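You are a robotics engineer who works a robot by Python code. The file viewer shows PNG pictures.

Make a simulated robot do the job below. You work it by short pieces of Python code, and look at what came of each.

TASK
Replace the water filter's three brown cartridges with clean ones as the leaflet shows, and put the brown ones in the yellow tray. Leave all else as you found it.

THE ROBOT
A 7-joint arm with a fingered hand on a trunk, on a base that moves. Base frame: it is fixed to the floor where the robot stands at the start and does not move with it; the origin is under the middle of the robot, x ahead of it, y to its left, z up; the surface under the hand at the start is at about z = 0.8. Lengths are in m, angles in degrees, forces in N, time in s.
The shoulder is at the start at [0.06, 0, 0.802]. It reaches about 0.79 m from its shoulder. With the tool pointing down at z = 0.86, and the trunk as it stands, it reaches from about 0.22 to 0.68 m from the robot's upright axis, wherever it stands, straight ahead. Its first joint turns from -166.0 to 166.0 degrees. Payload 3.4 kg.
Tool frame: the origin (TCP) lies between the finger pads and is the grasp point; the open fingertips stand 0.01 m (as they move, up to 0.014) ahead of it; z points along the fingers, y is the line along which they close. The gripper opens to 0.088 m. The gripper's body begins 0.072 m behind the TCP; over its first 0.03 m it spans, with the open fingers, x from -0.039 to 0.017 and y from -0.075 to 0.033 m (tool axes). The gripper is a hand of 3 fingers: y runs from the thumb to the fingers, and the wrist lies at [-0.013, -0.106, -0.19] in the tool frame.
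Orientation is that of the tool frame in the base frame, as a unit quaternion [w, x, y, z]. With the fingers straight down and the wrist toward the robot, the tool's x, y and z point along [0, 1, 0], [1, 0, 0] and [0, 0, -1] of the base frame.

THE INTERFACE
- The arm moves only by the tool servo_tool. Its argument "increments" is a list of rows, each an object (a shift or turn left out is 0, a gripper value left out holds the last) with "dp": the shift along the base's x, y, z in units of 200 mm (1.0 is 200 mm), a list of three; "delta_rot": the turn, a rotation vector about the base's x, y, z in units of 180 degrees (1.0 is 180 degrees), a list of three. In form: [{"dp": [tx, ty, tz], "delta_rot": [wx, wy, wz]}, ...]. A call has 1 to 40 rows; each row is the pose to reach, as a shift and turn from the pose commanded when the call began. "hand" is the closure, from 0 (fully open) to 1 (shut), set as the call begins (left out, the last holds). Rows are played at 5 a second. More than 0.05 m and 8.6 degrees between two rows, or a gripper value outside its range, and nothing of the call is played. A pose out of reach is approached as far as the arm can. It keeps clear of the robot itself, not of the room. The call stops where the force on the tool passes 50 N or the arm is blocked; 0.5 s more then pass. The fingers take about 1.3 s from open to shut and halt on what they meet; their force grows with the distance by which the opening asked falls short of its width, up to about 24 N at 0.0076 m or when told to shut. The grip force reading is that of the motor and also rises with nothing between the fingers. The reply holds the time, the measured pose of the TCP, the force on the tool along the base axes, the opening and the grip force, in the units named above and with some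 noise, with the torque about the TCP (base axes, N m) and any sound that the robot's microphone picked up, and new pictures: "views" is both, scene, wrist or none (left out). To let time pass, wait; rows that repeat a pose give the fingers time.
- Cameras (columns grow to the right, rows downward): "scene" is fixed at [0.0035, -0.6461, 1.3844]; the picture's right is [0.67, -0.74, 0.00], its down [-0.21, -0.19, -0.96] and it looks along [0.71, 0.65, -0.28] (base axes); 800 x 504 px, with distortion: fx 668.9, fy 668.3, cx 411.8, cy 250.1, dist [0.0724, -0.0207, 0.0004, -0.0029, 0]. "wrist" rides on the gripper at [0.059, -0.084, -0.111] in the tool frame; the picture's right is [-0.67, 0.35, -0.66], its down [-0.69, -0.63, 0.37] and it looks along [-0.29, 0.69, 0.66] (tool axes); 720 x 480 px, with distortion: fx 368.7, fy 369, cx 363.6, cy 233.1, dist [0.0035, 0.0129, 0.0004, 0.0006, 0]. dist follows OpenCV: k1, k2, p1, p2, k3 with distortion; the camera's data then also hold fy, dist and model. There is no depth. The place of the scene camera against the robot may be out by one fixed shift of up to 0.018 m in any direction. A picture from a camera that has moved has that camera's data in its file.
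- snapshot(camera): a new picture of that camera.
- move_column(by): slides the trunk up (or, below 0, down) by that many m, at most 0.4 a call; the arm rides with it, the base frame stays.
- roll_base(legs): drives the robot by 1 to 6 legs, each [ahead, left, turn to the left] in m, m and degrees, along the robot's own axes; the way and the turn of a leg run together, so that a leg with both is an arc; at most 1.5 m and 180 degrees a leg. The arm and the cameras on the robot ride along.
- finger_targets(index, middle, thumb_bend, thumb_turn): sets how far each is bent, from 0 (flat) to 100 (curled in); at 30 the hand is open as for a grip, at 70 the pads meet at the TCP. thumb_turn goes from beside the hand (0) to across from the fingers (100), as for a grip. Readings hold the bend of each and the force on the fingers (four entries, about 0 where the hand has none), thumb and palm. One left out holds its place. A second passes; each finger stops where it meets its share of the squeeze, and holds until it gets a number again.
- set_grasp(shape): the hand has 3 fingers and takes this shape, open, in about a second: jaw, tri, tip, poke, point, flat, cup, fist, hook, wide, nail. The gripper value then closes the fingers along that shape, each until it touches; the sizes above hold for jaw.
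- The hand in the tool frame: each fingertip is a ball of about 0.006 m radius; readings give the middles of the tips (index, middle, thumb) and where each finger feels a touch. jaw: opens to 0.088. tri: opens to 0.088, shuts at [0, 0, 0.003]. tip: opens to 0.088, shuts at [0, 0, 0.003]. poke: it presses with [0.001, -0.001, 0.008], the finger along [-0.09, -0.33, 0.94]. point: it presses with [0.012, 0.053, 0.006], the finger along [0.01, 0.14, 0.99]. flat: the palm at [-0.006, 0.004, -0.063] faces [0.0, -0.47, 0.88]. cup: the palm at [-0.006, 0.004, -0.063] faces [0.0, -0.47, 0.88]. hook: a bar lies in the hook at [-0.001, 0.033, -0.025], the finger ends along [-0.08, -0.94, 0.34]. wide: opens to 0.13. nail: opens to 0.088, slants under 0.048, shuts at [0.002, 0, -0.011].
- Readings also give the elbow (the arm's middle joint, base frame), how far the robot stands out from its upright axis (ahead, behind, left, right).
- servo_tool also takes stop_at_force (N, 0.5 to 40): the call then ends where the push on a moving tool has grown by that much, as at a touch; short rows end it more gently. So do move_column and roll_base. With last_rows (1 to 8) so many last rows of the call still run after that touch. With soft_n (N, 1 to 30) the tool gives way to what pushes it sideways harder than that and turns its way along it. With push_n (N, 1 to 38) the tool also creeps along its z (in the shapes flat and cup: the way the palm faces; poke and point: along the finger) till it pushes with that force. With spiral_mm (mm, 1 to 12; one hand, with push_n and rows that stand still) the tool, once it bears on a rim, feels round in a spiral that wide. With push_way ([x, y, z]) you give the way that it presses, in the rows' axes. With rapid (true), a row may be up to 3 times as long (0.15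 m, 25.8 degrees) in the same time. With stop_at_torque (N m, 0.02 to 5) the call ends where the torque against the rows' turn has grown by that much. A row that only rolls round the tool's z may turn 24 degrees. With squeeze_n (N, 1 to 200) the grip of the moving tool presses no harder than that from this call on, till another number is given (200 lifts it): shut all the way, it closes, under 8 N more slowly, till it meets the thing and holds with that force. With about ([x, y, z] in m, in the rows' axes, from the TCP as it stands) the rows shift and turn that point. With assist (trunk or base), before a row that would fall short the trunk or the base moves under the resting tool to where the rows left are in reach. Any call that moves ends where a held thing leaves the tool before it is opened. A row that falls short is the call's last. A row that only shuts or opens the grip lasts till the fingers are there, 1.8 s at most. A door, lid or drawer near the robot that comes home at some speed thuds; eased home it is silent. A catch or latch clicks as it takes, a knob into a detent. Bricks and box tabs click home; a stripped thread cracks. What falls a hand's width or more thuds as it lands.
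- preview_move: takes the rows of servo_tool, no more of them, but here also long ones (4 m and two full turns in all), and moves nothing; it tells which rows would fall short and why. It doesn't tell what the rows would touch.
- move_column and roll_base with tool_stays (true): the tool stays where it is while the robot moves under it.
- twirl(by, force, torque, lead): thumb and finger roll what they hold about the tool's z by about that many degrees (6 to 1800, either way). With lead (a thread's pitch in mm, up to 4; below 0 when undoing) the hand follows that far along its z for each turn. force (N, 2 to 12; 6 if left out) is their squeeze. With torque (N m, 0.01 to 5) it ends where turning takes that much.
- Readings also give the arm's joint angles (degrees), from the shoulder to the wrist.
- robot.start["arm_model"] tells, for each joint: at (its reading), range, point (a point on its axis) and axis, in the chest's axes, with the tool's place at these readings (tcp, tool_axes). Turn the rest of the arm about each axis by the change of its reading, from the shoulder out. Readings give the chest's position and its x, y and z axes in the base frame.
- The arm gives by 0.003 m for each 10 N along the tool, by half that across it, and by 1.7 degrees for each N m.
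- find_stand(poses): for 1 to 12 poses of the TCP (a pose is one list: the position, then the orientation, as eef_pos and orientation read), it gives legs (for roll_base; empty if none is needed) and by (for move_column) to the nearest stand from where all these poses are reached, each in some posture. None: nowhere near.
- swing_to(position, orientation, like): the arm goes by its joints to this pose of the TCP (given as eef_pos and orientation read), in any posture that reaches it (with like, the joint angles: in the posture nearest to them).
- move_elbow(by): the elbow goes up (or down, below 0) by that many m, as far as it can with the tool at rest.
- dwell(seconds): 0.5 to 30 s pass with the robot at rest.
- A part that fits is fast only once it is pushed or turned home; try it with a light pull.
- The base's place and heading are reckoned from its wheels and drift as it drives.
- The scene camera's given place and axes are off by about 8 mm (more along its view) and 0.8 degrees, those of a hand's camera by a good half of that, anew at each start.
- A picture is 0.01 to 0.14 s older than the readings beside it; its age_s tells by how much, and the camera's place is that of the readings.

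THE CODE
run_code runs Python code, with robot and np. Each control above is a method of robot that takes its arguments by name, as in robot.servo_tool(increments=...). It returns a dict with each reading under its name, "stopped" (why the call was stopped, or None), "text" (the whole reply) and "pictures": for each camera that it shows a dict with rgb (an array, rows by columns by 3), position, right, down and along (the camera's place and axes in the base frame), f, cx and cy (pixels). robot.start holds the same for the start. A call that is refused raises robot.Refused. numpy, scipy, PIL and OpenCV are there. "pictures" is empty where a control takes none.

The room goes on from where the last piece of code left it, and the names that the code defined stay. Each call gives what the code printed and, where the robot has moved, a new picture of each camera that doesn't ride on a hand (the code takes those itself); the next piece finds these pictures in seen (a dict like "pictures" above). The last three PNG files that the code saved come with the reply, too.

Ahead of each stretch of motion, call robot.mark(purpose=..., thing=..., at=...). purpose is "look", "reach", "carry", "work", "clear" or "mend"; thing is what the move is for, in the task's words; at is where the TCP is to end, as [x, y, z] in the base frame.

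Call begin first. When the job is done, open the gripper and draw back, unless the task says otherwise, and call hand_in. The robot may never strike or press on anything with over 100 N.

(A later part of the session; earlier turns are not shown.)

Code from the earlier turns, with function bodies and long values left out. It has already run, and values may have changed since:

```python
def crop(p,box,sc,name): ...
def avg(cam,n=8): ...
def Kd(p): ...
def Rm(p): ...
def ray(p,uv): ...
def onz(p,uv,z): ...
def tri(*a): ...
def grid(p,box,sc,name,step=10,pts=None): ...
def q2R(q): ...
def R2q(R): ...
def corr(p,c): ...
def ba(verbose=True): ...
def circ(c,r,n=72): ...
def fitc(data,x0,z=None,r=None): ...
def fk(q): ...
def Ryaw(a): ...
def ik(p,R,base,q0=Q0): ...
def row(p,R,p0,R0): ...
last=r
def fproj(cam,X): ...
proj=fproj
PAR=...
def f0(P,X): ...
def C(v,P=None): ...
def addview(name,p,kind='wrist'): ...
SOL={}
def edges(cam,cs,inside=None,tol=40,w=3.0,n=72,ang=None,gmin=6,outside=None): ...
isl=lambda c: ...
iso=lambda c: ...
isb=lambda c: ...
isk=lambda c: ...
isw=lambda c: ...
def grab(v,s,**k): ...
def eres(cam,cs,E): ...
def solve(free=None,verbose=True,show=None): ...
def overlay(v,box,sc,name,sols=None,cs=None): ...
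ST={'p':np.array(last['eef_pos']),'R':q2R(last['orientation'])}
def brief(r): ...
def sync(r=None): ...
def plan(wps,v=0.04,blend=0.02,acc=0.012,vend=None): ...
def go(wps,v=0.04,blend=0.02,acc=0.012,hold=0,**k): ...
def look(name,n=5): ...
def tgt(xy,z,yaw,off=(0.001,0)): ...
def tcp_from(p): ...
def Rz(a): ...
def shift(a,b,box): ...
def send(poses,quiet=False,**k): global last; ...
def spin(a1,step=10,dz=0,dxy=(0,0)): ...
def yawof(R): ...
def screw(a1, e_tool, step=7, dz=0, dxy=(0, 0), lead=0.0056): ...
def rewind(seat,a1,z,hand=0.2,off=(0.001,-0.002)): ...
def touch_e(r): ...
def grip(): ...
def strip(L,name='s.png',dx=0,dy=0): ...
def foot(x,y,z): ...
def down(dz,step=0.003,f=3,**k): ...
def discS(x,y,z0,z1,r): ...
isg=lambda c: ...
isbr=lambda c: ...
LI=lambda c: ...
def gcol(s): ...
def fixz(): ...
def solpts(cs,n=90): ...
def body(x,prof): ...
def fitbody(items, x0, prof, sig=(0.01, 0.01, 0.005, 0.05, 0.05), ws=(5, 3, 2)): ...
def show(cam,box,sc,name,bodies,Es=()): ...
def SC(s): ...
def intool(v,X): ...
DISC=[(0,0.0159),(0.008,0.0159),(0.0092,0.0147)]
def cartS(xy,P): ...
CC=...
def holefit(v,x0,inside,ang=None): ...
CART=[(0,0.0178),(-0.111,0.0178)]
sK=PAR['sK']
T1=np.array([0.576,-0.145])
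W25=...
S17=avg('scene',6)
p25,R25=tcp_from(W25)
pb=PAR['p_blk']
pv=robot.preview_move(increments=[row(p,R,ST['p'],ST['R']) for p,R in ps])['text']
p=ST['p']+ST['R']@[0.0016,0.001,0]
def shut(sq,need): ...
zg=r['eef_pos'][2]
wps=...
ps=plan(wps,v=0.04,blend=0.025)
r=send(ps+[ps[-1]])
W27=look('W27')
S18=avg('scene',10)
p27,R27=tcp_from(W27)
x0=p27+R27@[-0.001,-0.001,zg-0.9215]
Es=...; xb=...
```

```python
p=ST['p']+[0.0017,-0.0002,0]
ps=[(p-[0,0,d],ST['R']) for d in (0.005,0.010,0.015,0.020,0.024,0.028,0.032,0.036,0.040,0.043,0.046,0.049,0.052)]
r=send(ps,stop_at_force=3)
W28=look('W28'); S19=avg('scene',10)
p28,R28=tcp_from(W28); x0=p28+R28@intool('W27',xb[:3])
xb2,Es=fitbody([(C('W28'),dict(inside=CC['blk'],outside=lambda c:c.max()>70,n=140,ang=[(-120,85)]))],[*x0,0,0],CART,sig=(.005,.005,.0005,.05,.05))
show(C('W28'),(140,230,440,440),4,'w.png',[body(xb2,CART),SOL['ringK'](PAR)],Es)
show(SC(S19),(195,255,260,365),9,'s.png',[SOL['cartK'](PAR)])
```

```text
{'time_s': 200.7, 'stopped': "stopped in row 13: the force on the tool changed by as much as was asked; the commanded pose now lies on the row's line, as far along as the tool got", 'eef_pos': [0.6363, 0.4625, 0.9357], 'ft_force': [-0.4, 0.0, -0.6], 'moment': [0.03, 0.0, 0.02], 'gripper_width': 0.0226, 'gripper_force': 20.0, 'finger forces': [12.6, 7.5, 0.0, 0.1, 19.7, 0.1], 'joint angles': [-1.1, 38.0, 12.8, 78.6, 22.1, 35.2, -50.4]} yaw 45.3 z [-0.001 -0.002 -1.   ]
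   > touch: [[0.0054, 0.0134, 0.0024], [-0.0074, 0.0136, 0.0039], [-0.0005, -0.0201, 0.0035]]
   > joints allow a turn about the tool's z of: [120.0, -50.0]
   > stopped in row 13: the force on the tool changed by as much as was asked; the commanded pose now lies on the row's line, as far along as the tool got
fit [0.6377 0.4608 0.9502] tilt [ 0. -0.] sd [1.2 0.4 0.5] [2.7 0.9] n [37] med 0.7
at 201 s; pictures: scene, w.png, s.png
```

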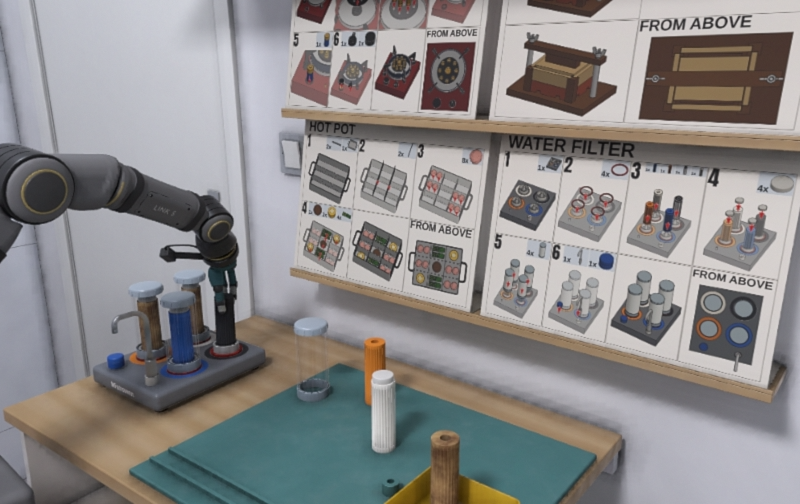

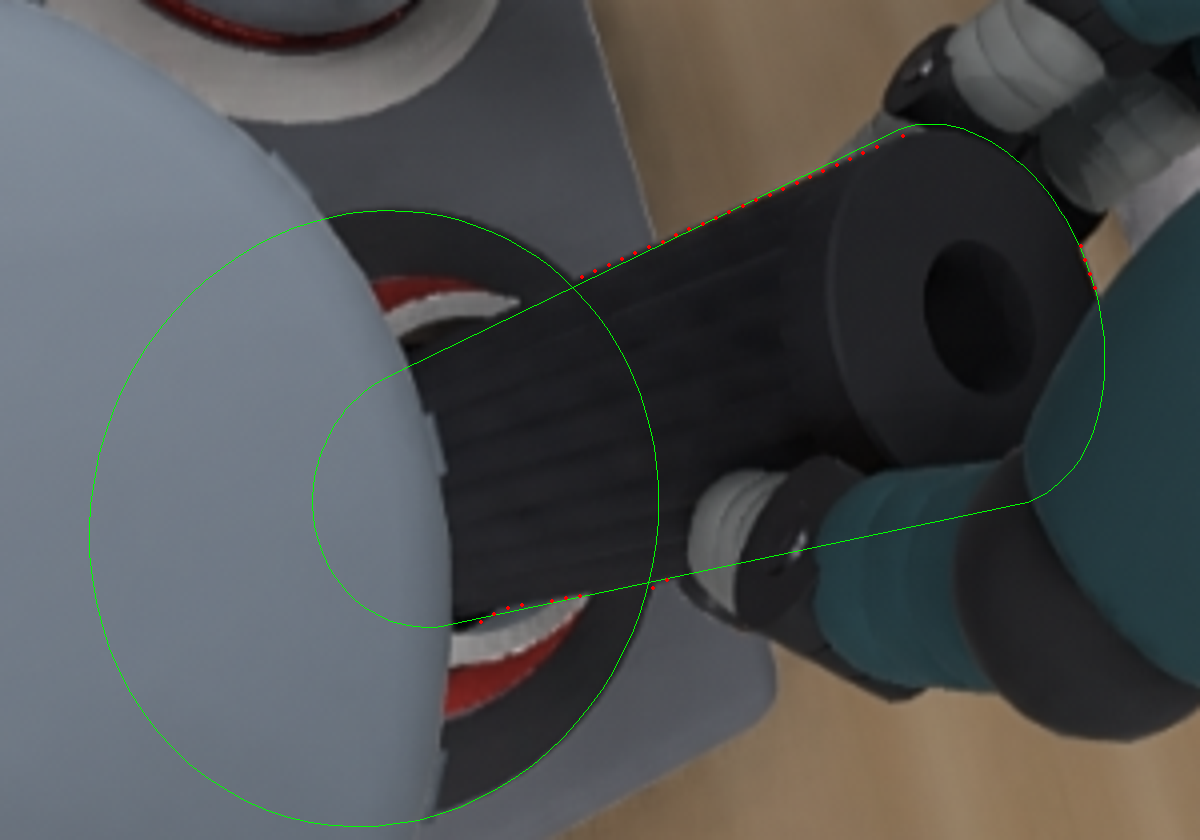

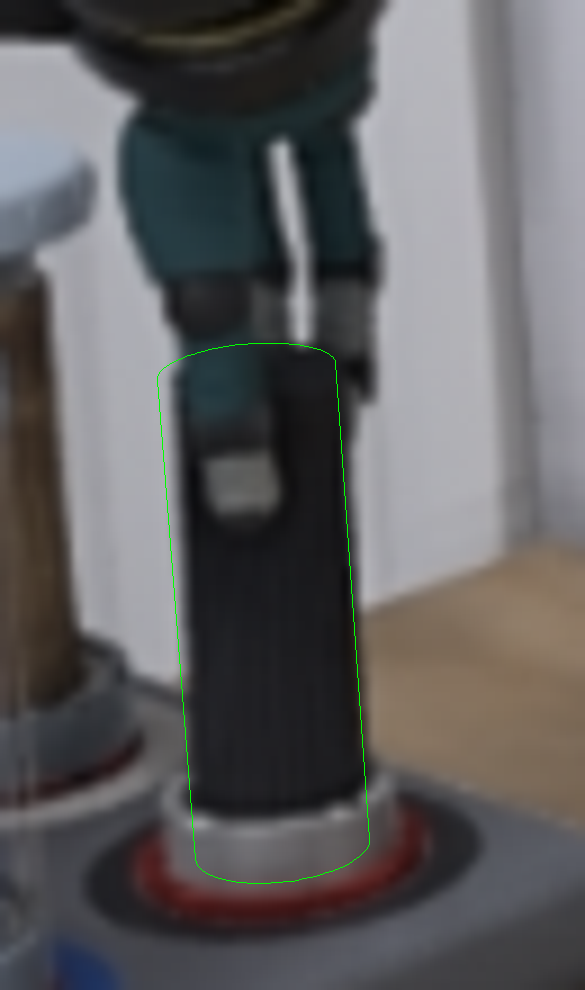

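```python
robot.mark(purpose='work',thing='clean black cartridge',at=[*sK,0.934])
p=ST['p'].copy(); print(p)
ps=[(p+[-0.0015,0,0],ST['R']),(p+[-0.003,0,-0.001],ST['R']),(p+[-0.003,0,-0.003],ST['R']),(p+[-0.003,0,-0.005],ST['R'])]
r=send(ps+[ps[-1]]*2,stop_at_force=16)
S20=avg('scene',10)
show(SC(S20),(195,255,260,365),9,'s.png',[SOL['cartK'](PAR)])
```

```text
[0.63473521 0.46194159 0.9357    ]
{'time_s': 202.1, 'stopped': None, 'eef_pos': [0.6331, 0.4629, 0.934], 'ft_force': [2.4, 1.4, 7.6], 'moment': [0.03, -0.03, 0.02], 'gripper_width': 0.023, 'gripper_force': 19.4, 'finger forces': [13.8, 6.9, 0.0, 0.0, 19.3, 0.0], 'joint angles': [-0.8, 37.4, 13.2, 80.0, 22.5, 34.0, -50.9]} yaw 45.3 z [ 0.006 -0.    -1.   ]
   > mean force: [1.28, 0.8, 7.68]
   > touch: [[0.0052, 0.0148, 0.0037], [-0.0078, 0.0126, 0.0044], [-0.0005, -0.0185, 0.0016]]
   > joints allow a turn about the tool's z of: [120.0, -50.0]
at 202 s; pictures: scene, s.png
```

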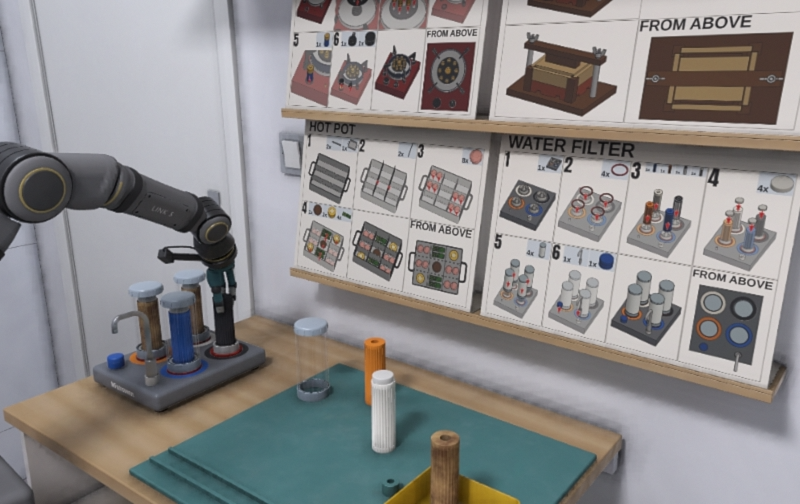

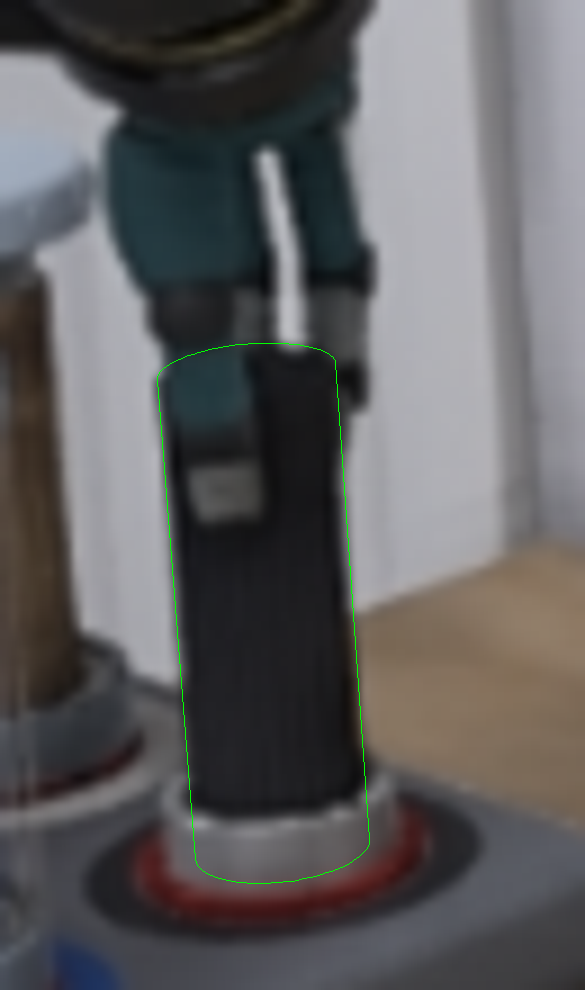

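```python
p=ST['p'].copy()
r=send([(p-[0,0,0.0015],ST['R']),(p-[0,0,0.003],ST['R']),(p-[0,0,0.003],ST['R']),(p-[0,0,0.003],ST['R'])])
r=send([(p+[0,0,z],ST['R']) for z in (0,0.003,0.0055,0.0055,0.0055,0.0055)])
```

```text
{'time_s': 203.0, 'stopped': None, 'eef_pos': [0.6332, 0.4625, 0.9326], 'ft_force': [0.5, -0.3, 13.1], 'moment': [0.0, 0.0, 0.01], 'gripper_width': 0.0221, 'gripper_force': 20.3, 'finger forces': [13.4, 6.9, 0.0, 0.0, 21.4, 0.0], 'joint angles': [-0.9, 37.8, 13.2, 79.7, 22.4, 33.9, -50.8]} yaw 45.2 z [ 0.009  0.001 -1.   ]
   > mean force: [0.37, -0.35, 13.28]
   > touch: [[0.0057, 0.0154, 0.0038], [-0.0072, 0.013, 0.0038], [0.0007, -0.0185, 0.0018]]
   > joints allow a turn about the tool's z of: [120.0, -50.0]
{'time_s': 204.3, 'stopped': None, 'eef_pos': [0.6327, 0.4623, 0.9343], 'ft_force': [1.3, 0.9, -0.5], 'moment': [0.06, -0.09, -0.02], 'gripper_width': 0.0217, 'gripper_force': 20.0, 'finger forces': [13.3, 8.4, 0.1, 0.1, 19.4, 0.1], 'joint angles': [-0.6, 37.2, 13.3, 80.1, 22.4, 34.5, -50.8]} yaw 45.3 z [ 0.002 -0.001 -1.   ]
   > mean force: [1.58, 1.08, -0.25]
   > touch: [[0.0057, 0.0148, 0.0037], [-0.0078, 0.0129, 0.0041], [0.0002, -0.019, 0.0025]]
   > joints allow a turn about the tool's z of: [120.0, -50.0]
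at 204 s; pictures: scene
```

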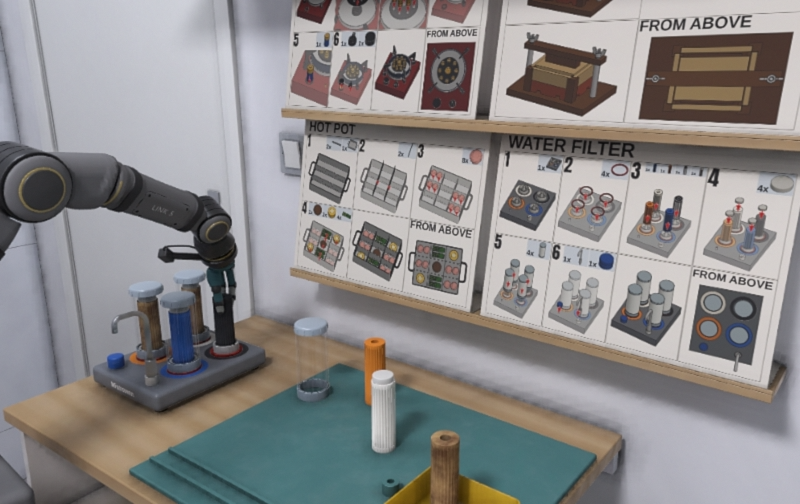

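```python
p=ST['p'].copy()
r=send([(p+[0,0,z],ST['R']) for z in (0.0015,0.003,0.003,0.003,0.003)])
```

```text
{'time_s': 205.6, 'stopped': None, 'eef_pos': [0.6338, 0.4628, 0.9382], 'ft_force': [0.0, 1.1, -1.1], 'moment': [0.03, -0.08, 0.02], 'gripper_width': 0.0219, 'gripper_force': 20.2, 'finger forces': [13.4, 8.3, 0.0, 0.1, 20.0, 0.1], 'joint angles': [-0.8, 37.1, 13.1, 79.6, 22.2, 35.0, -50.4]} yaw 45.3 z [ 0.002 -0.001 -1.   ]
   > mean force: [0.86, 0.56, -0.55]
   > touch: [[0.0052, 0.0146, 0.0043], [-0.0082, 0.0136, 0.0041], [0.0003, -0.0193, 0.0012]]
   > joints allow a turn about the tool's z of: [120.0, -50.0]
at 206 s; pictures: scene
```

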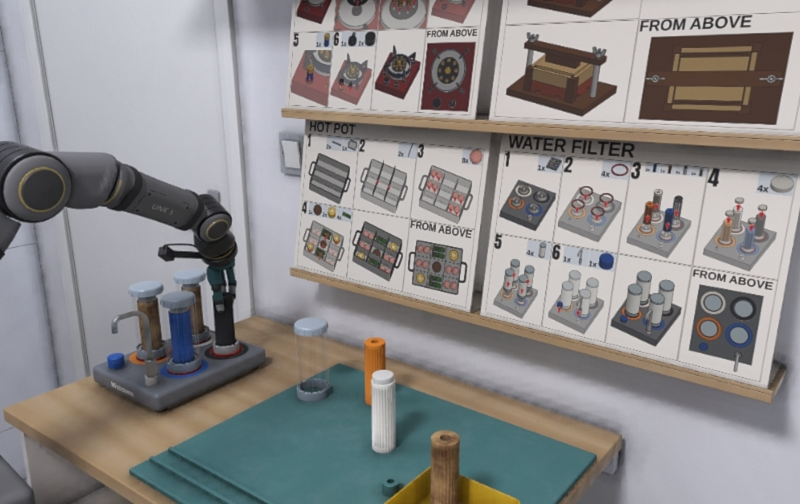

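```python
p=ST['p'].copy()
r=send([(p-[0,0,z],ST['R']) for z in (0.003,0.006,0.007,0.007)])
robot.mark(purpose='clear',thing='clean black cartridge',at=[*sK,0.99])
p=ST['p'].copy()
r=send([(p+[0,0,0.002],ST['R'])]*2,hand=0.38,quiet=True)
pw=PAR['p_wht']
robot.mark(purpose='reach',thing='grey disc',at=[pw[0],pw[1],0.931])
wps=[(p+[0,0,0.07],45,0.03),([0.625,0.33,1.015],25),([0.63,0.12,1.0],0),(tgt(pw,0.985,-10),-10),(tgt(pw,0.96,-10),-10,0.025)]
r=go(wps,v=0.045,blend=0.025)
W29=look('W29'); S21=avg('scene',10)
xd,Ed=fitbody([(C('W29'),dict(inside=isg,ang=[(-110,80)],outside=lambda c:c[1]>c[0]+10)),(C('W29'),dict(inside=CC['wht'],outside=lambda c:c[1]>c[0]+12,n=120,ang=[(75,250)]),CART)],[*pw,0,0],DISC,sig=(.005,.005,.001,.002,.002))
print(intool('W29',xd[:3]))
show(C('W29'),(160,230,420,420),4,'w.png',[body(xd,DISC),body(xd,CART)],Ed)
show(SC(S21),(195,275,260,365),9,'s.png',[SOL['cartK'](PAR)])
```

```text
{'time_s': 206.5, 'stopped': None, 'eef_pos': [0.6329, 0.4631, 0.9341], 'ft_force': [1.2, 1.1, 4.9], 'moment': [0.02, -0.06, 0.01], 'gripper_width': 0.0213, 'gripper_force': 19.7, 'finger forces': [14.8, 9.5, 0.1, 0.0, 20.8, 0.1], 'joint angles': [-0.7, 37.4, 13.4, 79.9, 22.4, 34.2, -50.9]} yaw 45.3 z [ 0.005  0.002 -1.   ]
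   > touch: [[0.0038, 0.015, 0.0035], [-0.0077, 0.0128, 0.0043], [-0.0005, -0.0196, 0.0015]]
   > joints allow a turn about the tool's z of: [120.0, -50.0]
{'time_s': 211.3, 'stopped': None, 'eef_pos': [0.6407, 0.0301, 0.9589], 'ft_force': [-0.2, 0.7, -0.4], 'moment': [-0.02, 0.01, 0.0], 'gripper_width': 0.0545, 'gripper_force': 0.0, 'finger forces': [0.0, 0.0, 0.0, 0.0, 0.0, 0.0], 'joint angles': [27.3, 41.6, -6.2, 67.3, 26.4, 38.6, -35.9]} yaw -9.8 z [ 0.002  0.004 -1.   ]
   > joints allow a turn about the tool's z of: [80.0, -40.0]
fit [0.6389 0.0327 0.9213] tilt [0.3 0.4] sd [0.3 0.3 0.5] [0.1 0.1] n [33, 84] med 0.19
[ 0.00256418 -0.00101074  0.03749716]
at 211 s; pictures: scene, w.png, s.png
```

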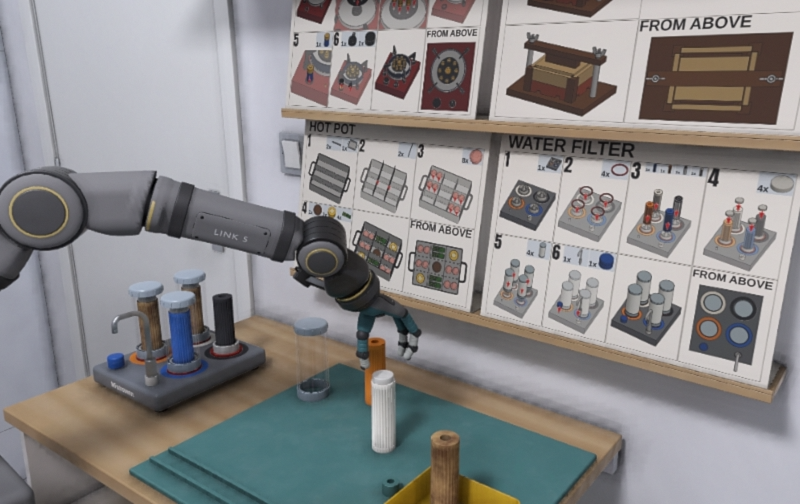

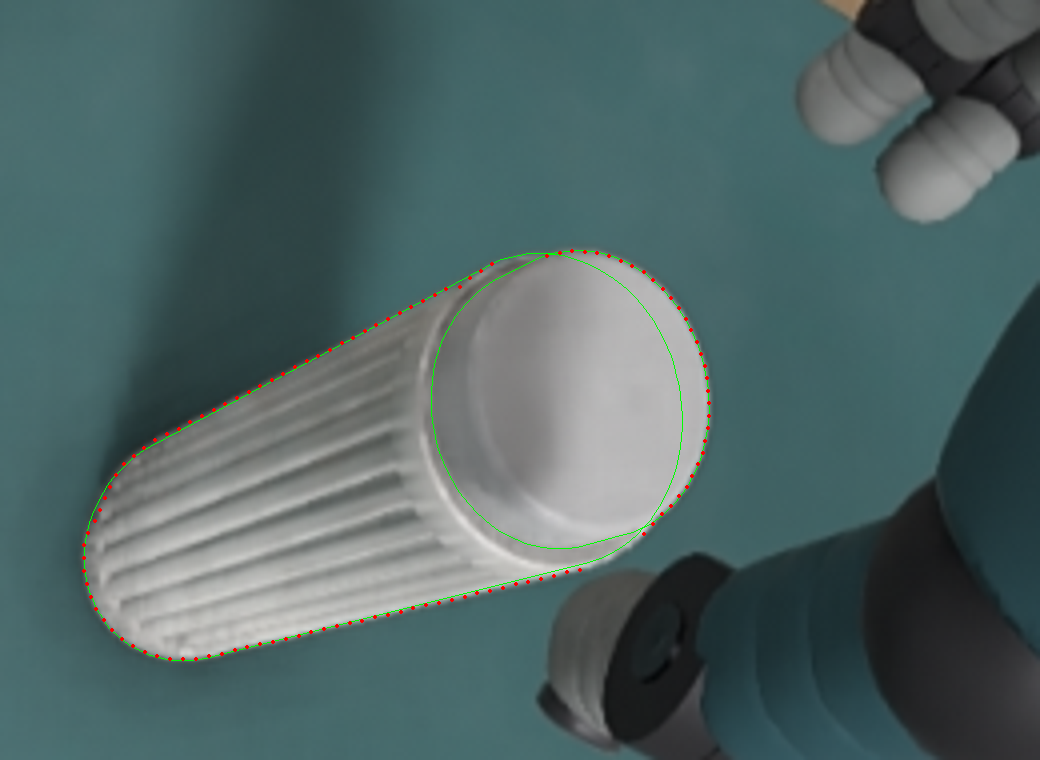

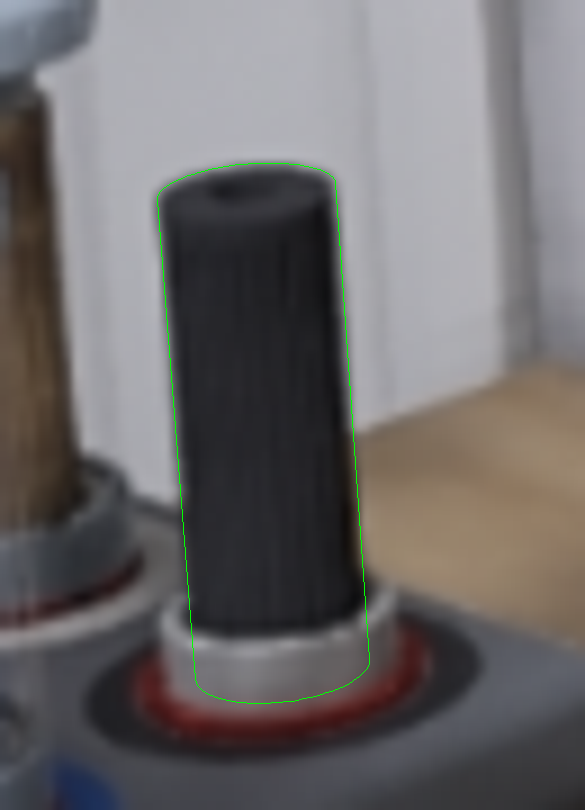

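```python
p=ST['p']+ST['R']@[0.0033,0.0,0]-[0,0,0.0280]
r=go([(p,-10)],v=0.018,hand=0.43)
r=shut(8,4)
robot.mark(purpose='carry',thing='grey disc',at=[*sK,0.96])
r=send([(p+[0,0,z],ST['R']) for z in (0.003,0.008,0.015,0.022)])
S22=avg('scene',6); crop(S22,(355,340,415,460),7,'s.png')
W30=look('W30'); crop(W30,(160,230,420,420),4,'w.png')
```

```text
{'time_s': 212.5, 'stopped': None, 'eef_pos': [0.6412, 0.0334, 0.9309], 'ft_force': [-0.3, 0.4, -0.6], 'moment': [0.03, 0.01, -0.02], 'gripper_width': 0.0495, 'gripper_force': 0.1, 'finger forces': [0.0, 0.0, 0.0, 0.1, 0.0, 0.1], 'joint angles': [27.6, 43.1, -4.9, 69.8, 27.3, 34.5, -37.7]} yaw -9.8 z [ 0.002  0.004 -1.   ]
   > joints allow a turn about the tool's z of: [90.0, -40.0]
{'time_s': 214.3, 'stopped': None, 'eef_pos': [0.6411, 0.0335, 0.9306], 'ft_force': [-0.1, -0.6, 0.7], 'moment': [-0.02, -0.03, 0.0], 'gripper_width': 0.0236, 'gripper_force': 7.6, 'finger forces': [4.5, 2.2, 0.0, 0.0, 7.0, 0.0], 'joint angles': [27.6, 43.1, -4.8, 69.9, 27.3, 34.5, -37.7]} yaw -9.8 z [ 0.002  0.004 -1.   ]
   > mean force: [0.01, -0.12, -0.07]
   > touch: [[0.0035, 0.0142, 0.0034], [-0.0087, 0.0131, 0.0034], [-0.0004, -0.0157, 0.003]]
   > joints allow a turn about the tool's z of: [90.0, -40.0]
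{'time_s': 215.6, 'stopped': None, 'eef_pos': [0.6432, 0.0345, 0.9541], 'ft_force': [0.6, 0.0, -0.5], 'moment': [-0.01, 0.02, -0.02], 'gripper_width': 0.0247, 'gripper_force': 7.6, 'finger forces': [5.5, 2.4, 0.0, 0.0, 7.8, 0.0], 'joint angles': [26.8, 41.6, -5.9, 68.1, 26.2, 37.6, -35.6]} yaw -9.8 z [ 0.005  0.004 -1.   ]
   > touch: [[0.0045, 0.0133, 0.0036], [-0.0072, 0.0123, 0.0033], [-0.0006, -0.017, 0.0028]]
   > joints allow a turn about the tool's z of: [80.0, -40.0]
at 216 s; pictures: scene, s.png, w.png
```

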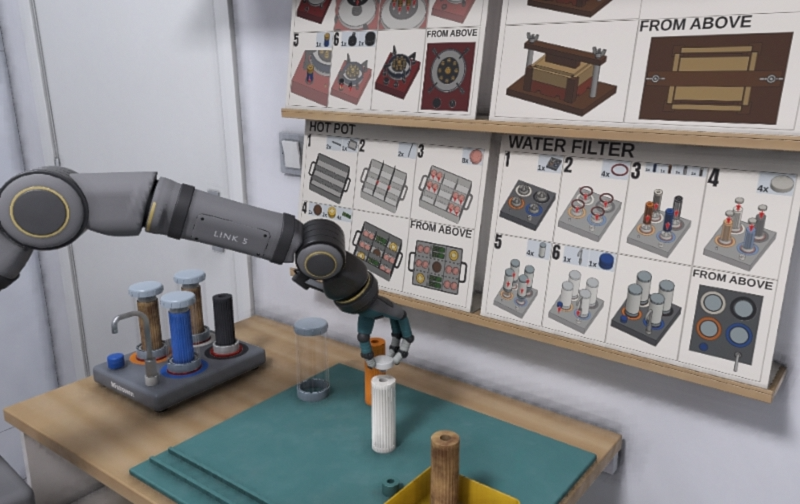

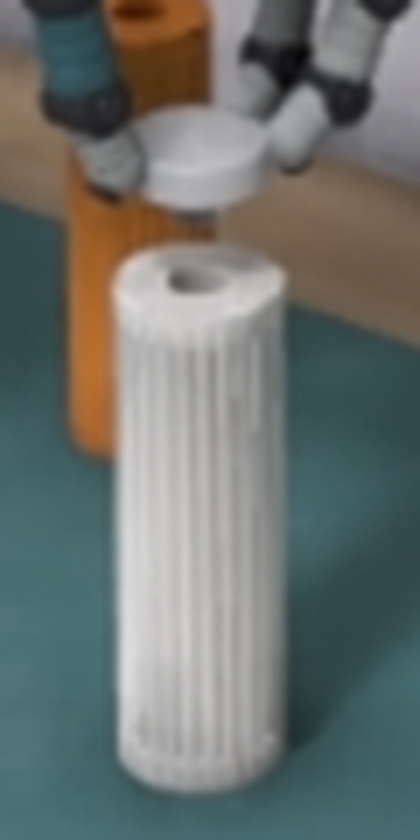

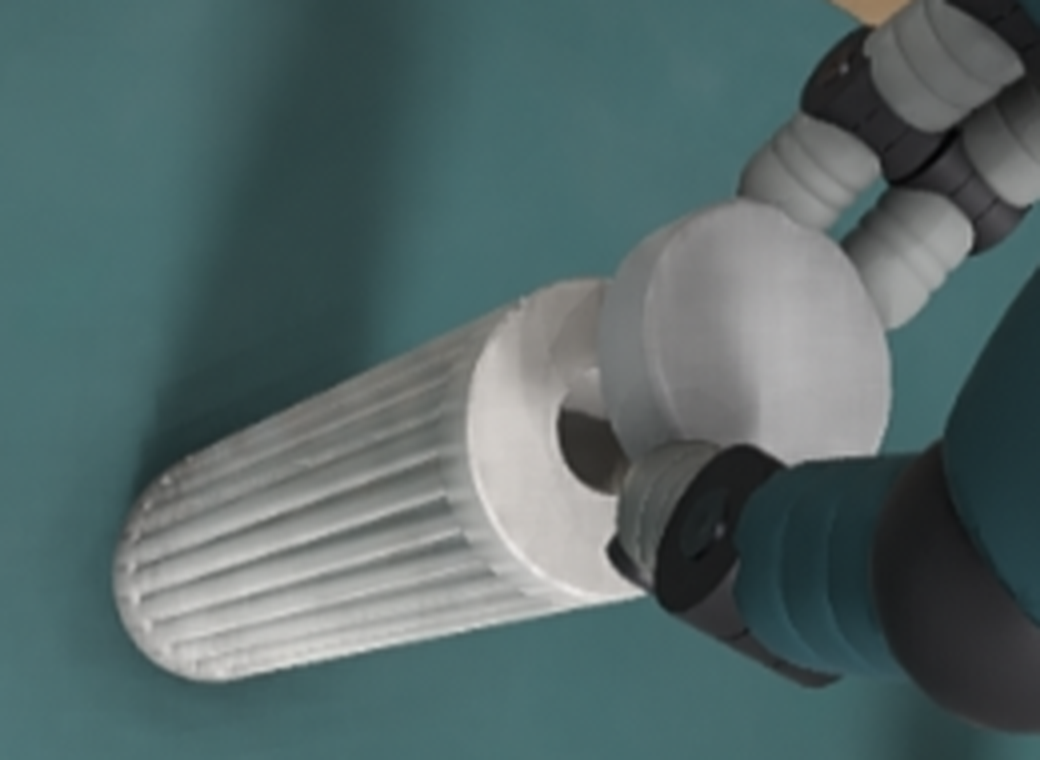

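```python
p30,R30=tcp_from(W30)
xd,Ed=fitbody([(C('W30'),dict(inside=isg,ang=[(-60,50),(150,265)],outside=lambda c:c[1]>c[0]+10))],[*(p30+R30@[-0.001,-0.001,0.009]),0,0],DISC,sig=(.005,.005,.0005,.02,.02))
eD=intool('W30',xd[:3]);print(eD)
p=ST['p'].copy()
wps=[(p+[-0.005,0.03,0.04],-5),([0.61,0.25,1.02],20),(tgt(sK,1.015,42,-eD),42),(tgt(sK,0.985,42,-eD),42,0.02)]
r=go(wps,v=0.045,blend=0.025,hold=1)
def discalign(name,seat,inside):
    W=look(name); S=avg('scene',10); pc,Rc=tcp_from(W); xy=PAR['s'+seat]
    xc,Ec=fitbody([(C(name),dict(inside=inside,n=140,ang=[(68,88),(235,255)])),(C(name),dict(ang=[(80,230)],gmin=3),[(0,0.007)])],[*xy,0.9506,0,0],CART,sig=(.005,.005,.0005,.01,.01),ws=(4,3,2))
    xd=np.r_[pc+Rc@eD,0,0]
    xd,Ed=fitbody([(C(name),dict(inside=isg,ang=[(-60,50),(150,265)],outside=lambda c:np.ptp(c)>14 or c.max()<70))],xd,DISC,sig=(.003,.003,.0003,.01,.01),ws=(3,2))
    show(C(name),(160,230,420,420),4,'w.png',[body(xd,DISC),body(xc,CART),body(xc,[(0,0.007)]),SOL['ring'+seat](PAR)],Ec+Ed)
    u,v=proj(SC(S),xc[:3])[0].astype(int)
    show(SC(S),(u-22,v-32,u+22,v+16),18,'s.png',[body(xd,DISC),body(xd,[(0,0.0055),(-0.009,0.0055)]),body(xc,CART)])
    print('move',((xc-xd)[:3]*1000).round(1)); return (xc-xd)[:3]
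dv=discalign('W31','K',CC['blk'])
```

```text
fit [0.641  0.0354 0.9453] tilt [-5.1  0.6] sd [0.5 0.4 0.6] [1.6 1.1] n [23] med 0.17
[-0.00014891 -0.00193541  0.00869743]
{'time_s': 219.2, 'stopped': None, 'eef_pos': [0.6352, 0.4621, 0.9867], 'ft_force': [0.1, 0.7, 0.0], 'moment': [-0.02, -0.05, -0.03], 'gripper_width': 0.0245, 'gripper_force': 8.1, 'finger forces': [5.4, 2.2, 0.0, 0.1, 7.4, 0.0], 'joint angles': [-3.2, 32.9, 10.6, 76.7, 19.3, 39.7, -42.3]} yaw 42.0 z [ 0.005 -0.002 -1.   ]
   > touch: [[0.0049, 0.0131, 0.0029], [-0.0067, 0.0126, 0.0042], [0.0012, -0.0173, 0.0029]]
   > joints allow a turn about the tool's z of: [110.0, -50.0]
fit [0.633  0.462  0.9513] tilt [0.  0.1] sd [0.4 0.1 0.6] [0.3 0.1] n [56, 32] med 0.13
fit [0.6333 0.461  0.9762] tilt [0.4 0. ] sd [0.3 0.1 0.4] [0.6 0.5] n [37] med 0.12
move [ -0.3   1.1 -24.9]
at 219 s; pictures: scene, w.png, s.png
```

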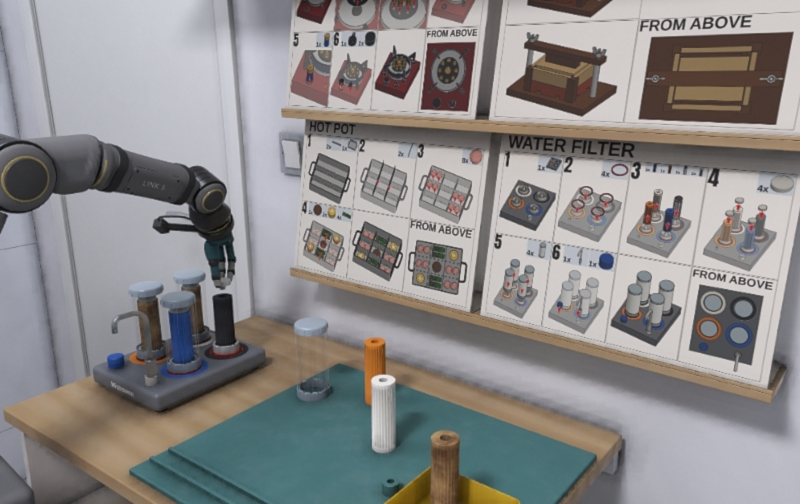

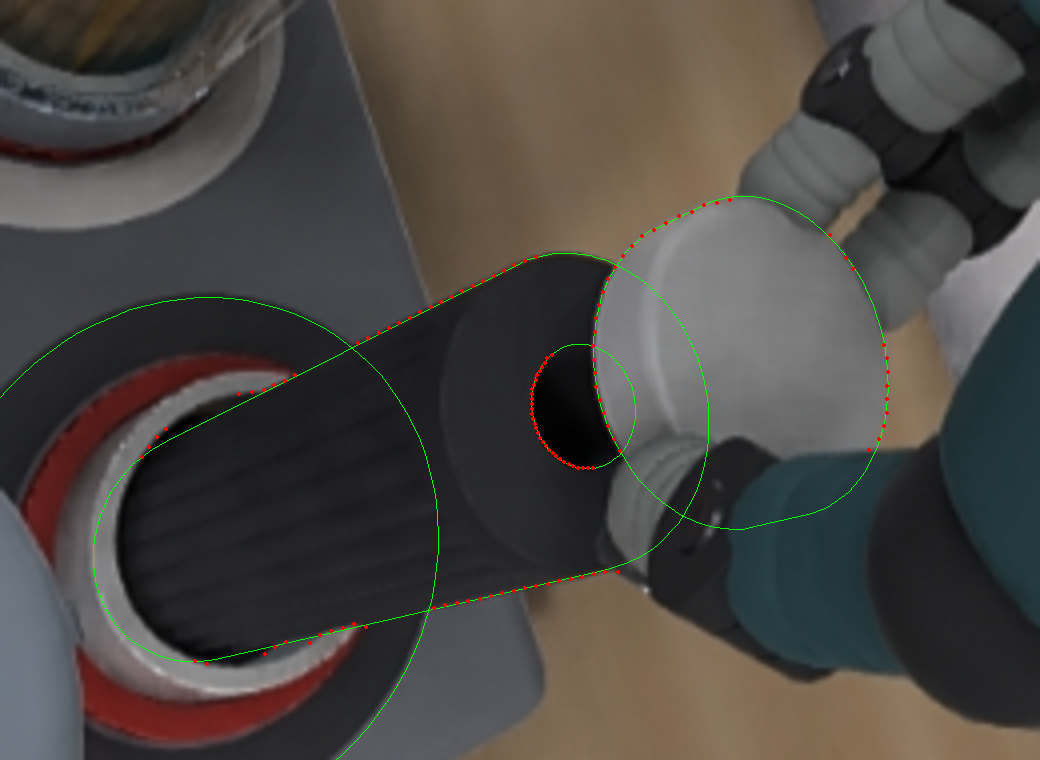

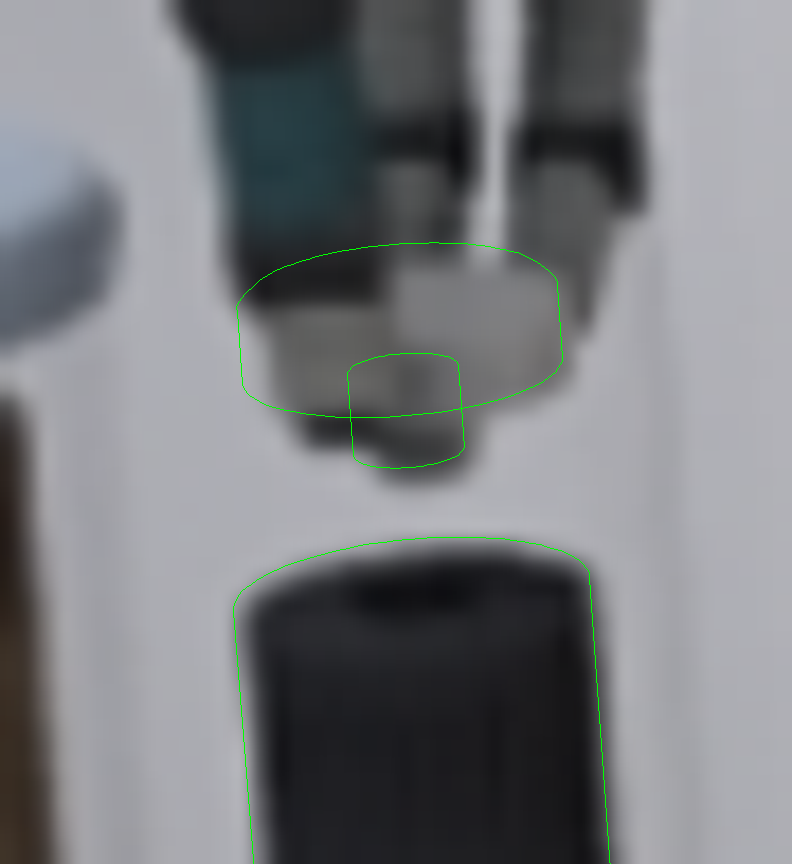

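```python
p=ST['p']+[-0.0006,0.001,0]
ps=[(p-[0,0,d],ST['R']) for d in (0.004,0.008,0.012,0.015,0.018,0.021,0.023,0.025,0.027,0.029)]
r=send(ps,stop_at_force=3)
W32=look('W32'); show(C('W32'),(220,230,440,420),5,'w.png',[SOL['discK'](PAR)])
S23=avg('scene',8); show(SC(S23),(200,270,245,315),18,'s.png',[SOL['discK'](PAR)])
```

```text
{'time_s': 221.7, 'stopped': "stopped in row 10: the force on the tool changed by as much as was asked; the commanded pose now lies on the row's line, as far along as the tool got", 'eef_pos': [0.6359, 0.464, 0.9625], 'ft_force': [-0.8, 0.6, 0.4], 'moment': [-0.02, -0.02, -0.01], 'gripper_width': 0.0246, 'gripper_force': 7.7, 'finger forces': [5.3, 2.4, 0.0, 0.0, 7.8, 0.0], 'joint angles': [-2.9, 34.7, 11.3, 78.4, 19.7, 36.4, -43.6]} yaw 41.9 z [ 0.004 -0.002 -1.   ]
   > touch: [[0.0053, 0.0133, 0.0027], [-0.0069, 0.0119, 0.0038], [0.0007, -0.0171, 0.0036]]
   > joints allow a turn about the tool's z of: [110.0, -50.0]
   > stopped in row 10: the force on the tool changed by as much as was asked; the commanded pose now lies on the row's line, as far along as the tool got
at 222 s; pictures: scene, w.png, s.png
```

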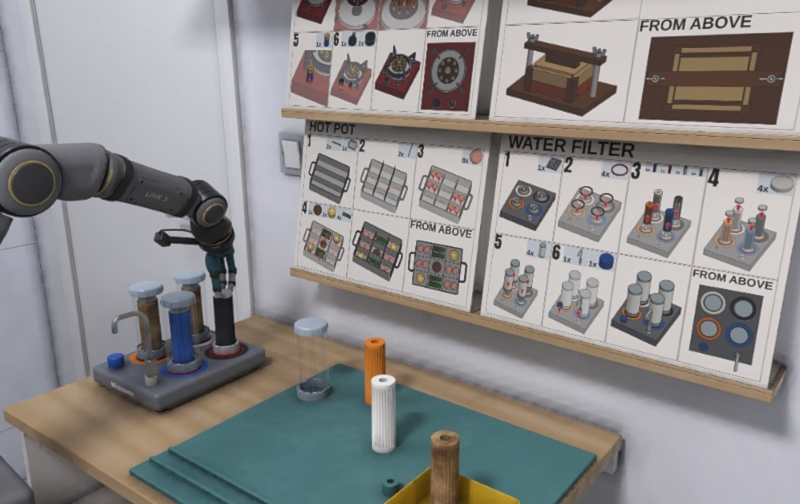

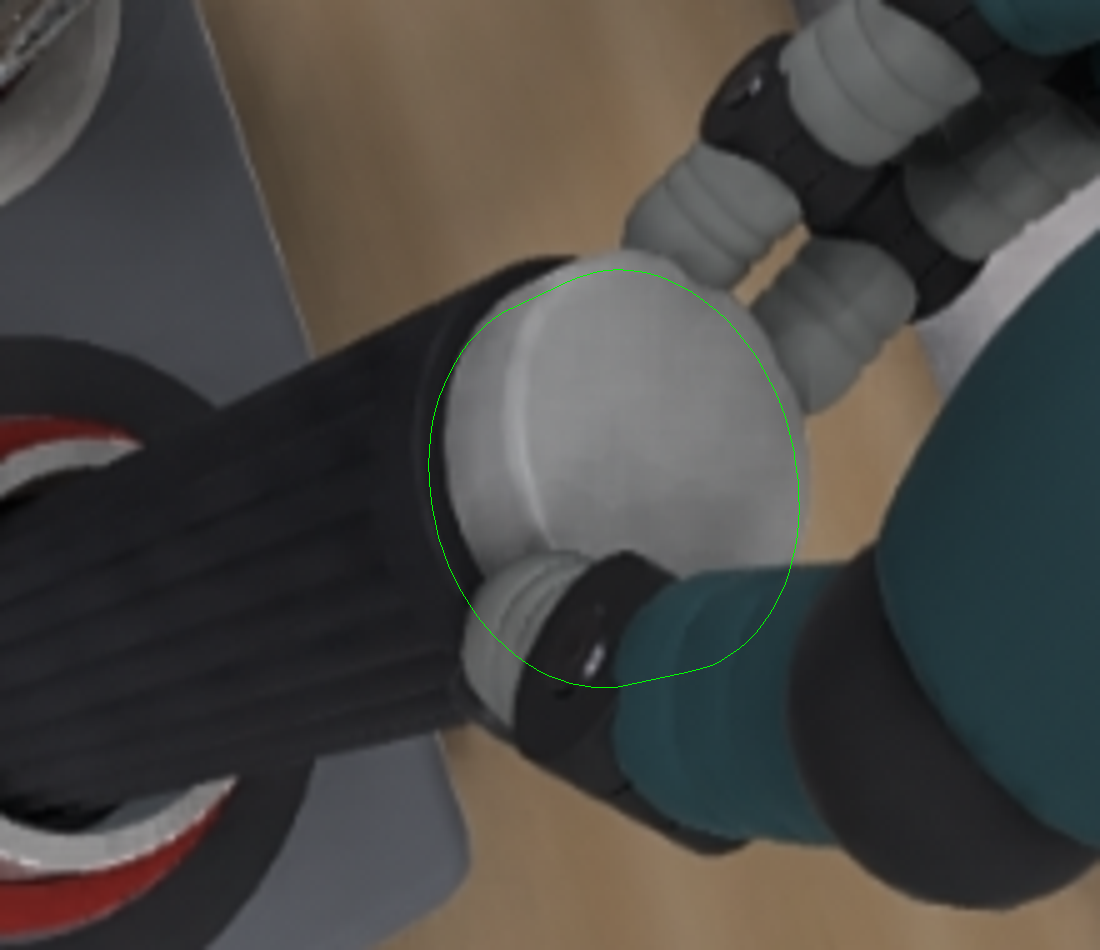

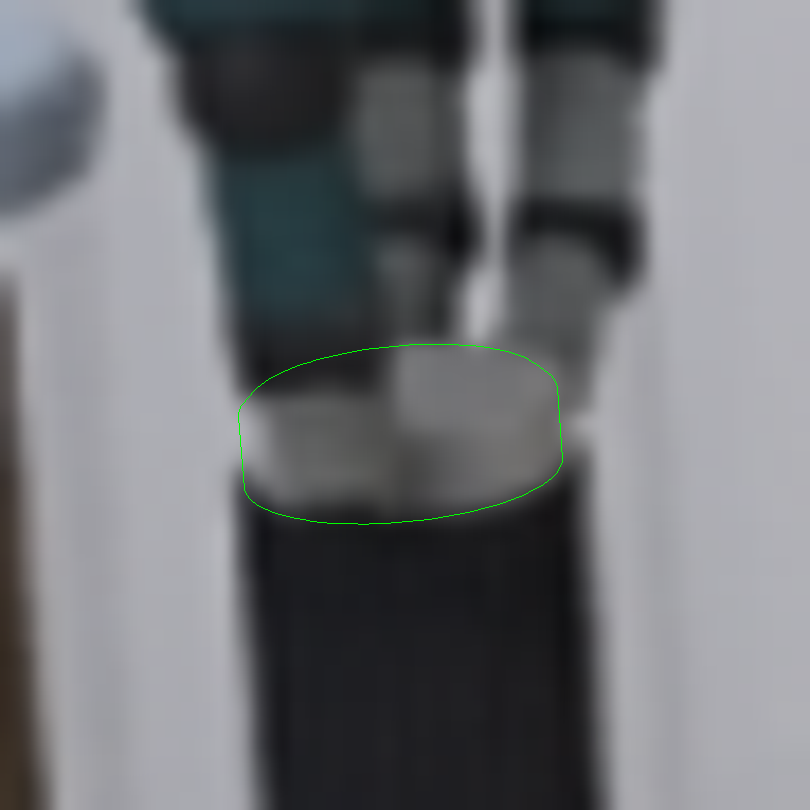

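```python
p=ST['p']+[-0.0005,-0.001,0]
r=send([(p-[0,0,z],ST['R']) for z in (0.002,0.0035,0.0035)])
sO=PAR['sO']
p=ST['p'].copy()
for a0,a1 in((-70,120),(-80,130),(-65,115)):
    ps=[(p+[0,0,0.06],ST['R']),(tgt(sO,1.02,a0),Ryaw(a0)),(tgt(sO,0.964,a0),Ryaw(a0))]+[(tgt(sO,0.967,a),Ryaw(a)) for a in np.linspace(a0,a1,8)[1:]]+[(tgt(sO,0.967,a),Ryaw(a)) for a in np.linspace(a1,a0,8)[1:]]
    print(a0,a1,robot.preview_move(increments=[row(p_,R,ST['p'],ST['R']) for p_,R in ps])['text'])
q=np.array(last['joint angles']);base=np.array([0.04,0.289,1.041,-0.7])
for a in range(40,-91,-20):
    q,e_=ik(tgt(sO,0.965,a),Ryaw(a),base,q);print(a,q.round(0),round(e_,1))
q=np.array(last['joint angles'])
for a in range(40,151,20):
    q,e_=ik(tgt(sO,0.965,a),Ryaw(a),base,q);print(a,q.round(0),round(e_,1))
```

```text
{'time_s': 222.4, 'stopped': None, 'eef_pos': [0.6351, 0.4623, 0.9603], 'ft_force': [-0.9, -0.2, 5.2], 'moment': [0.03, 0.02, 0.03], 'gripper_width': 0.0246, 'gripper_force': 7.7, 'finger forces': [5.9, 2.7, 0.0, 0.0, 8.5, 0.0], 'joint angles': [-2.5, 34.7, 11.5, 78.8, 20.0, 36.0, -44.2]} yaw 41.9 z [ 0.006 -0.001 -1.   ]
   > touch: [[0.0045, 0.0125, 0.0028], [-0.0067, 0.0115, 0.0052], [0.0016, -0.0173, 0.003]]
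   > joints allow a turn about the tool's z of: [110.0, -50.0]
-70 120 every row is in reach
fingertips at the last pose, as now bent (base frame): [[0.542, 0.533, 0.962], [0.528, 0.527, 0.962], [0.525, 0.566, 0.963]]
-80 130 every row is in reach
fingertips at the last pose, as now bent (base frame): [[0.54, 0.531, 0.962], [0.525, 0.528, 0.962], [0.529, 0.566, 0.963]]
-65 115 every row is in reach
fingertips at the last pose, as now bent (base frame): [[0.543, 0.534, 0.962], [0.53, 0.527, 0.962], [0.523, 0.565, 0.963]]
40 [-20.  18.   9. 102.  12.  25. -23.] 0.0
20 [-42.  17. -11. 103. -11.  24.  21.] 0.0
0 [-58.  21. -23. 100. -25.  33.  55.] 0.0
-20 [-64.  27. -29.  92. -26.  47.  75.] 0.0
-40 [-65.  35. -31.  81. -22.  62.  89.] 0.0
-60 [-63.  44. -31.  67. -16.  79. 101.] 0.0
-80 [-56.  55. -31.  48.  -9.  97. 113.] 0.0
40 [-20.  18.   9. 102.  12.  25. -23.] 0.0
60 [ -6.  23.  21.  96.  24.  34. -54.] 0.0
80 [ -0.  30.  27.  87.  25.  48. -73.] 0.0
100 [ -0.  39.  29.  74.  20.  64. -86.] 0.0
120 [ -4.  49.  30.  58.  15.  81. -98.] 0.0
140 [ -13.   62.   29.   34.    9.  101. -109.] 0.0
at 222 s; pictures: scene
```

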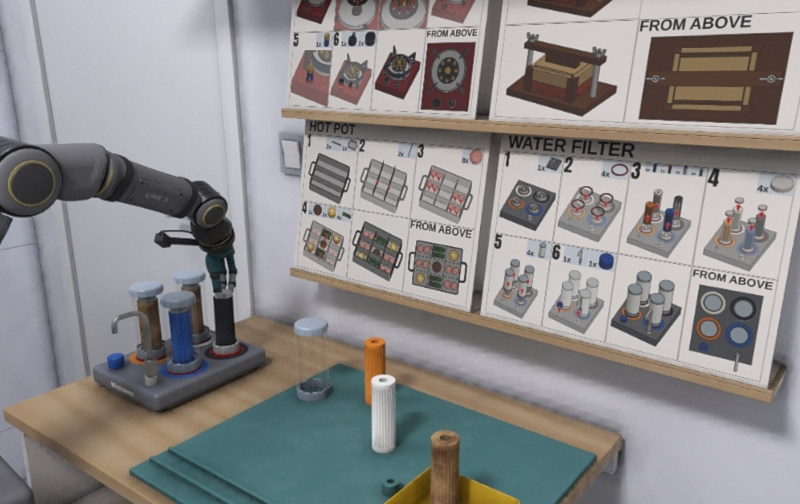

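```python
robot.mark(purpose='clear',thing='grey disc',at=[*sK,1.0])
p=ST['p'].copy()
r=send([(p+[0,0,0.0015],ST['R'])]*2,hand=0.2,quiet=True,squeeze_n=200)
robot.mark(purpose='reach',thing='housing of the orange seat',at=[*sO,0.964])
r=go([(p+[0,0,0.06],36,0.03),(tgt(sO,1.035,-62),-62),(tgt(sO,1.012,-70,(0.001,-0.001)),-70)],v=0.045,blend=0.02)
def lidfit(name,seat,dz=0,xy=None,z0=None):
    W=look(name); xy=PAR['s'+seat] if xy is None else xy
    h=PAR['lid'][1]-PAR['lid'][0]; rr=PAR['lid'][2]
    prof=[(-h,rr),(-0.003,rr),(-0.0009,rr-0.0009),(0,rr-0.003)]
    x,E=fitbody([(C(name),dict(inside=LI,outside=lambda c:not(c[1]>c[0]+15 and c[2]>c[1]),n=90))],[*xy,(PAR['lid'][1]+dz) if z0 is None else z0,0,0],prof,sig=(.005,.005,.0007,.005,.005),ws=(6,3,2))
    show(C(name),(100,180,460,460),3.5,'w.png',[body(x,prof)],E)
    e=intool(name,x[:3]);print('lid in tool',e.round(4)); return e,x
e,x=lidfit('W33','O')
S24=avg('scene',8); crop(S24,(110,255,260,380),7,'s.png')
```

```text
{'time_s': 228.0, 'stopped': None, 'eef_pos': [0.5298, 0.5458, 1.0104], 'ft_force': [-0.9, -0.3, 0.2], 'moment': [-0.04, 0.0, 0.0], 'gripper_width': 0.0724, 'gripper_force': 0.1, 'finger forces': [0.0, 0.1, 0.1, 0.1, 0.0, 0.0], 'joint angles': [-56.6, 47.4, -30.4, 52.7, -14.1, 93.6, 103.8]} yaw -69.7 z [-0.001 -0.004 -1.   ]
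   > joints allow a turn about the tool's z of: [10.0, -200.0]
fit [0.5303 0.5463 0.9788] tilt [-0.1 -0.1] sd [0.1 0.1 0.3] [0.3 0.3] n [63] med 0.13
lid in tool [-0.0021  0.0007  0.031 ]
at 228 s; pictures: scene, w.png, s.png
```

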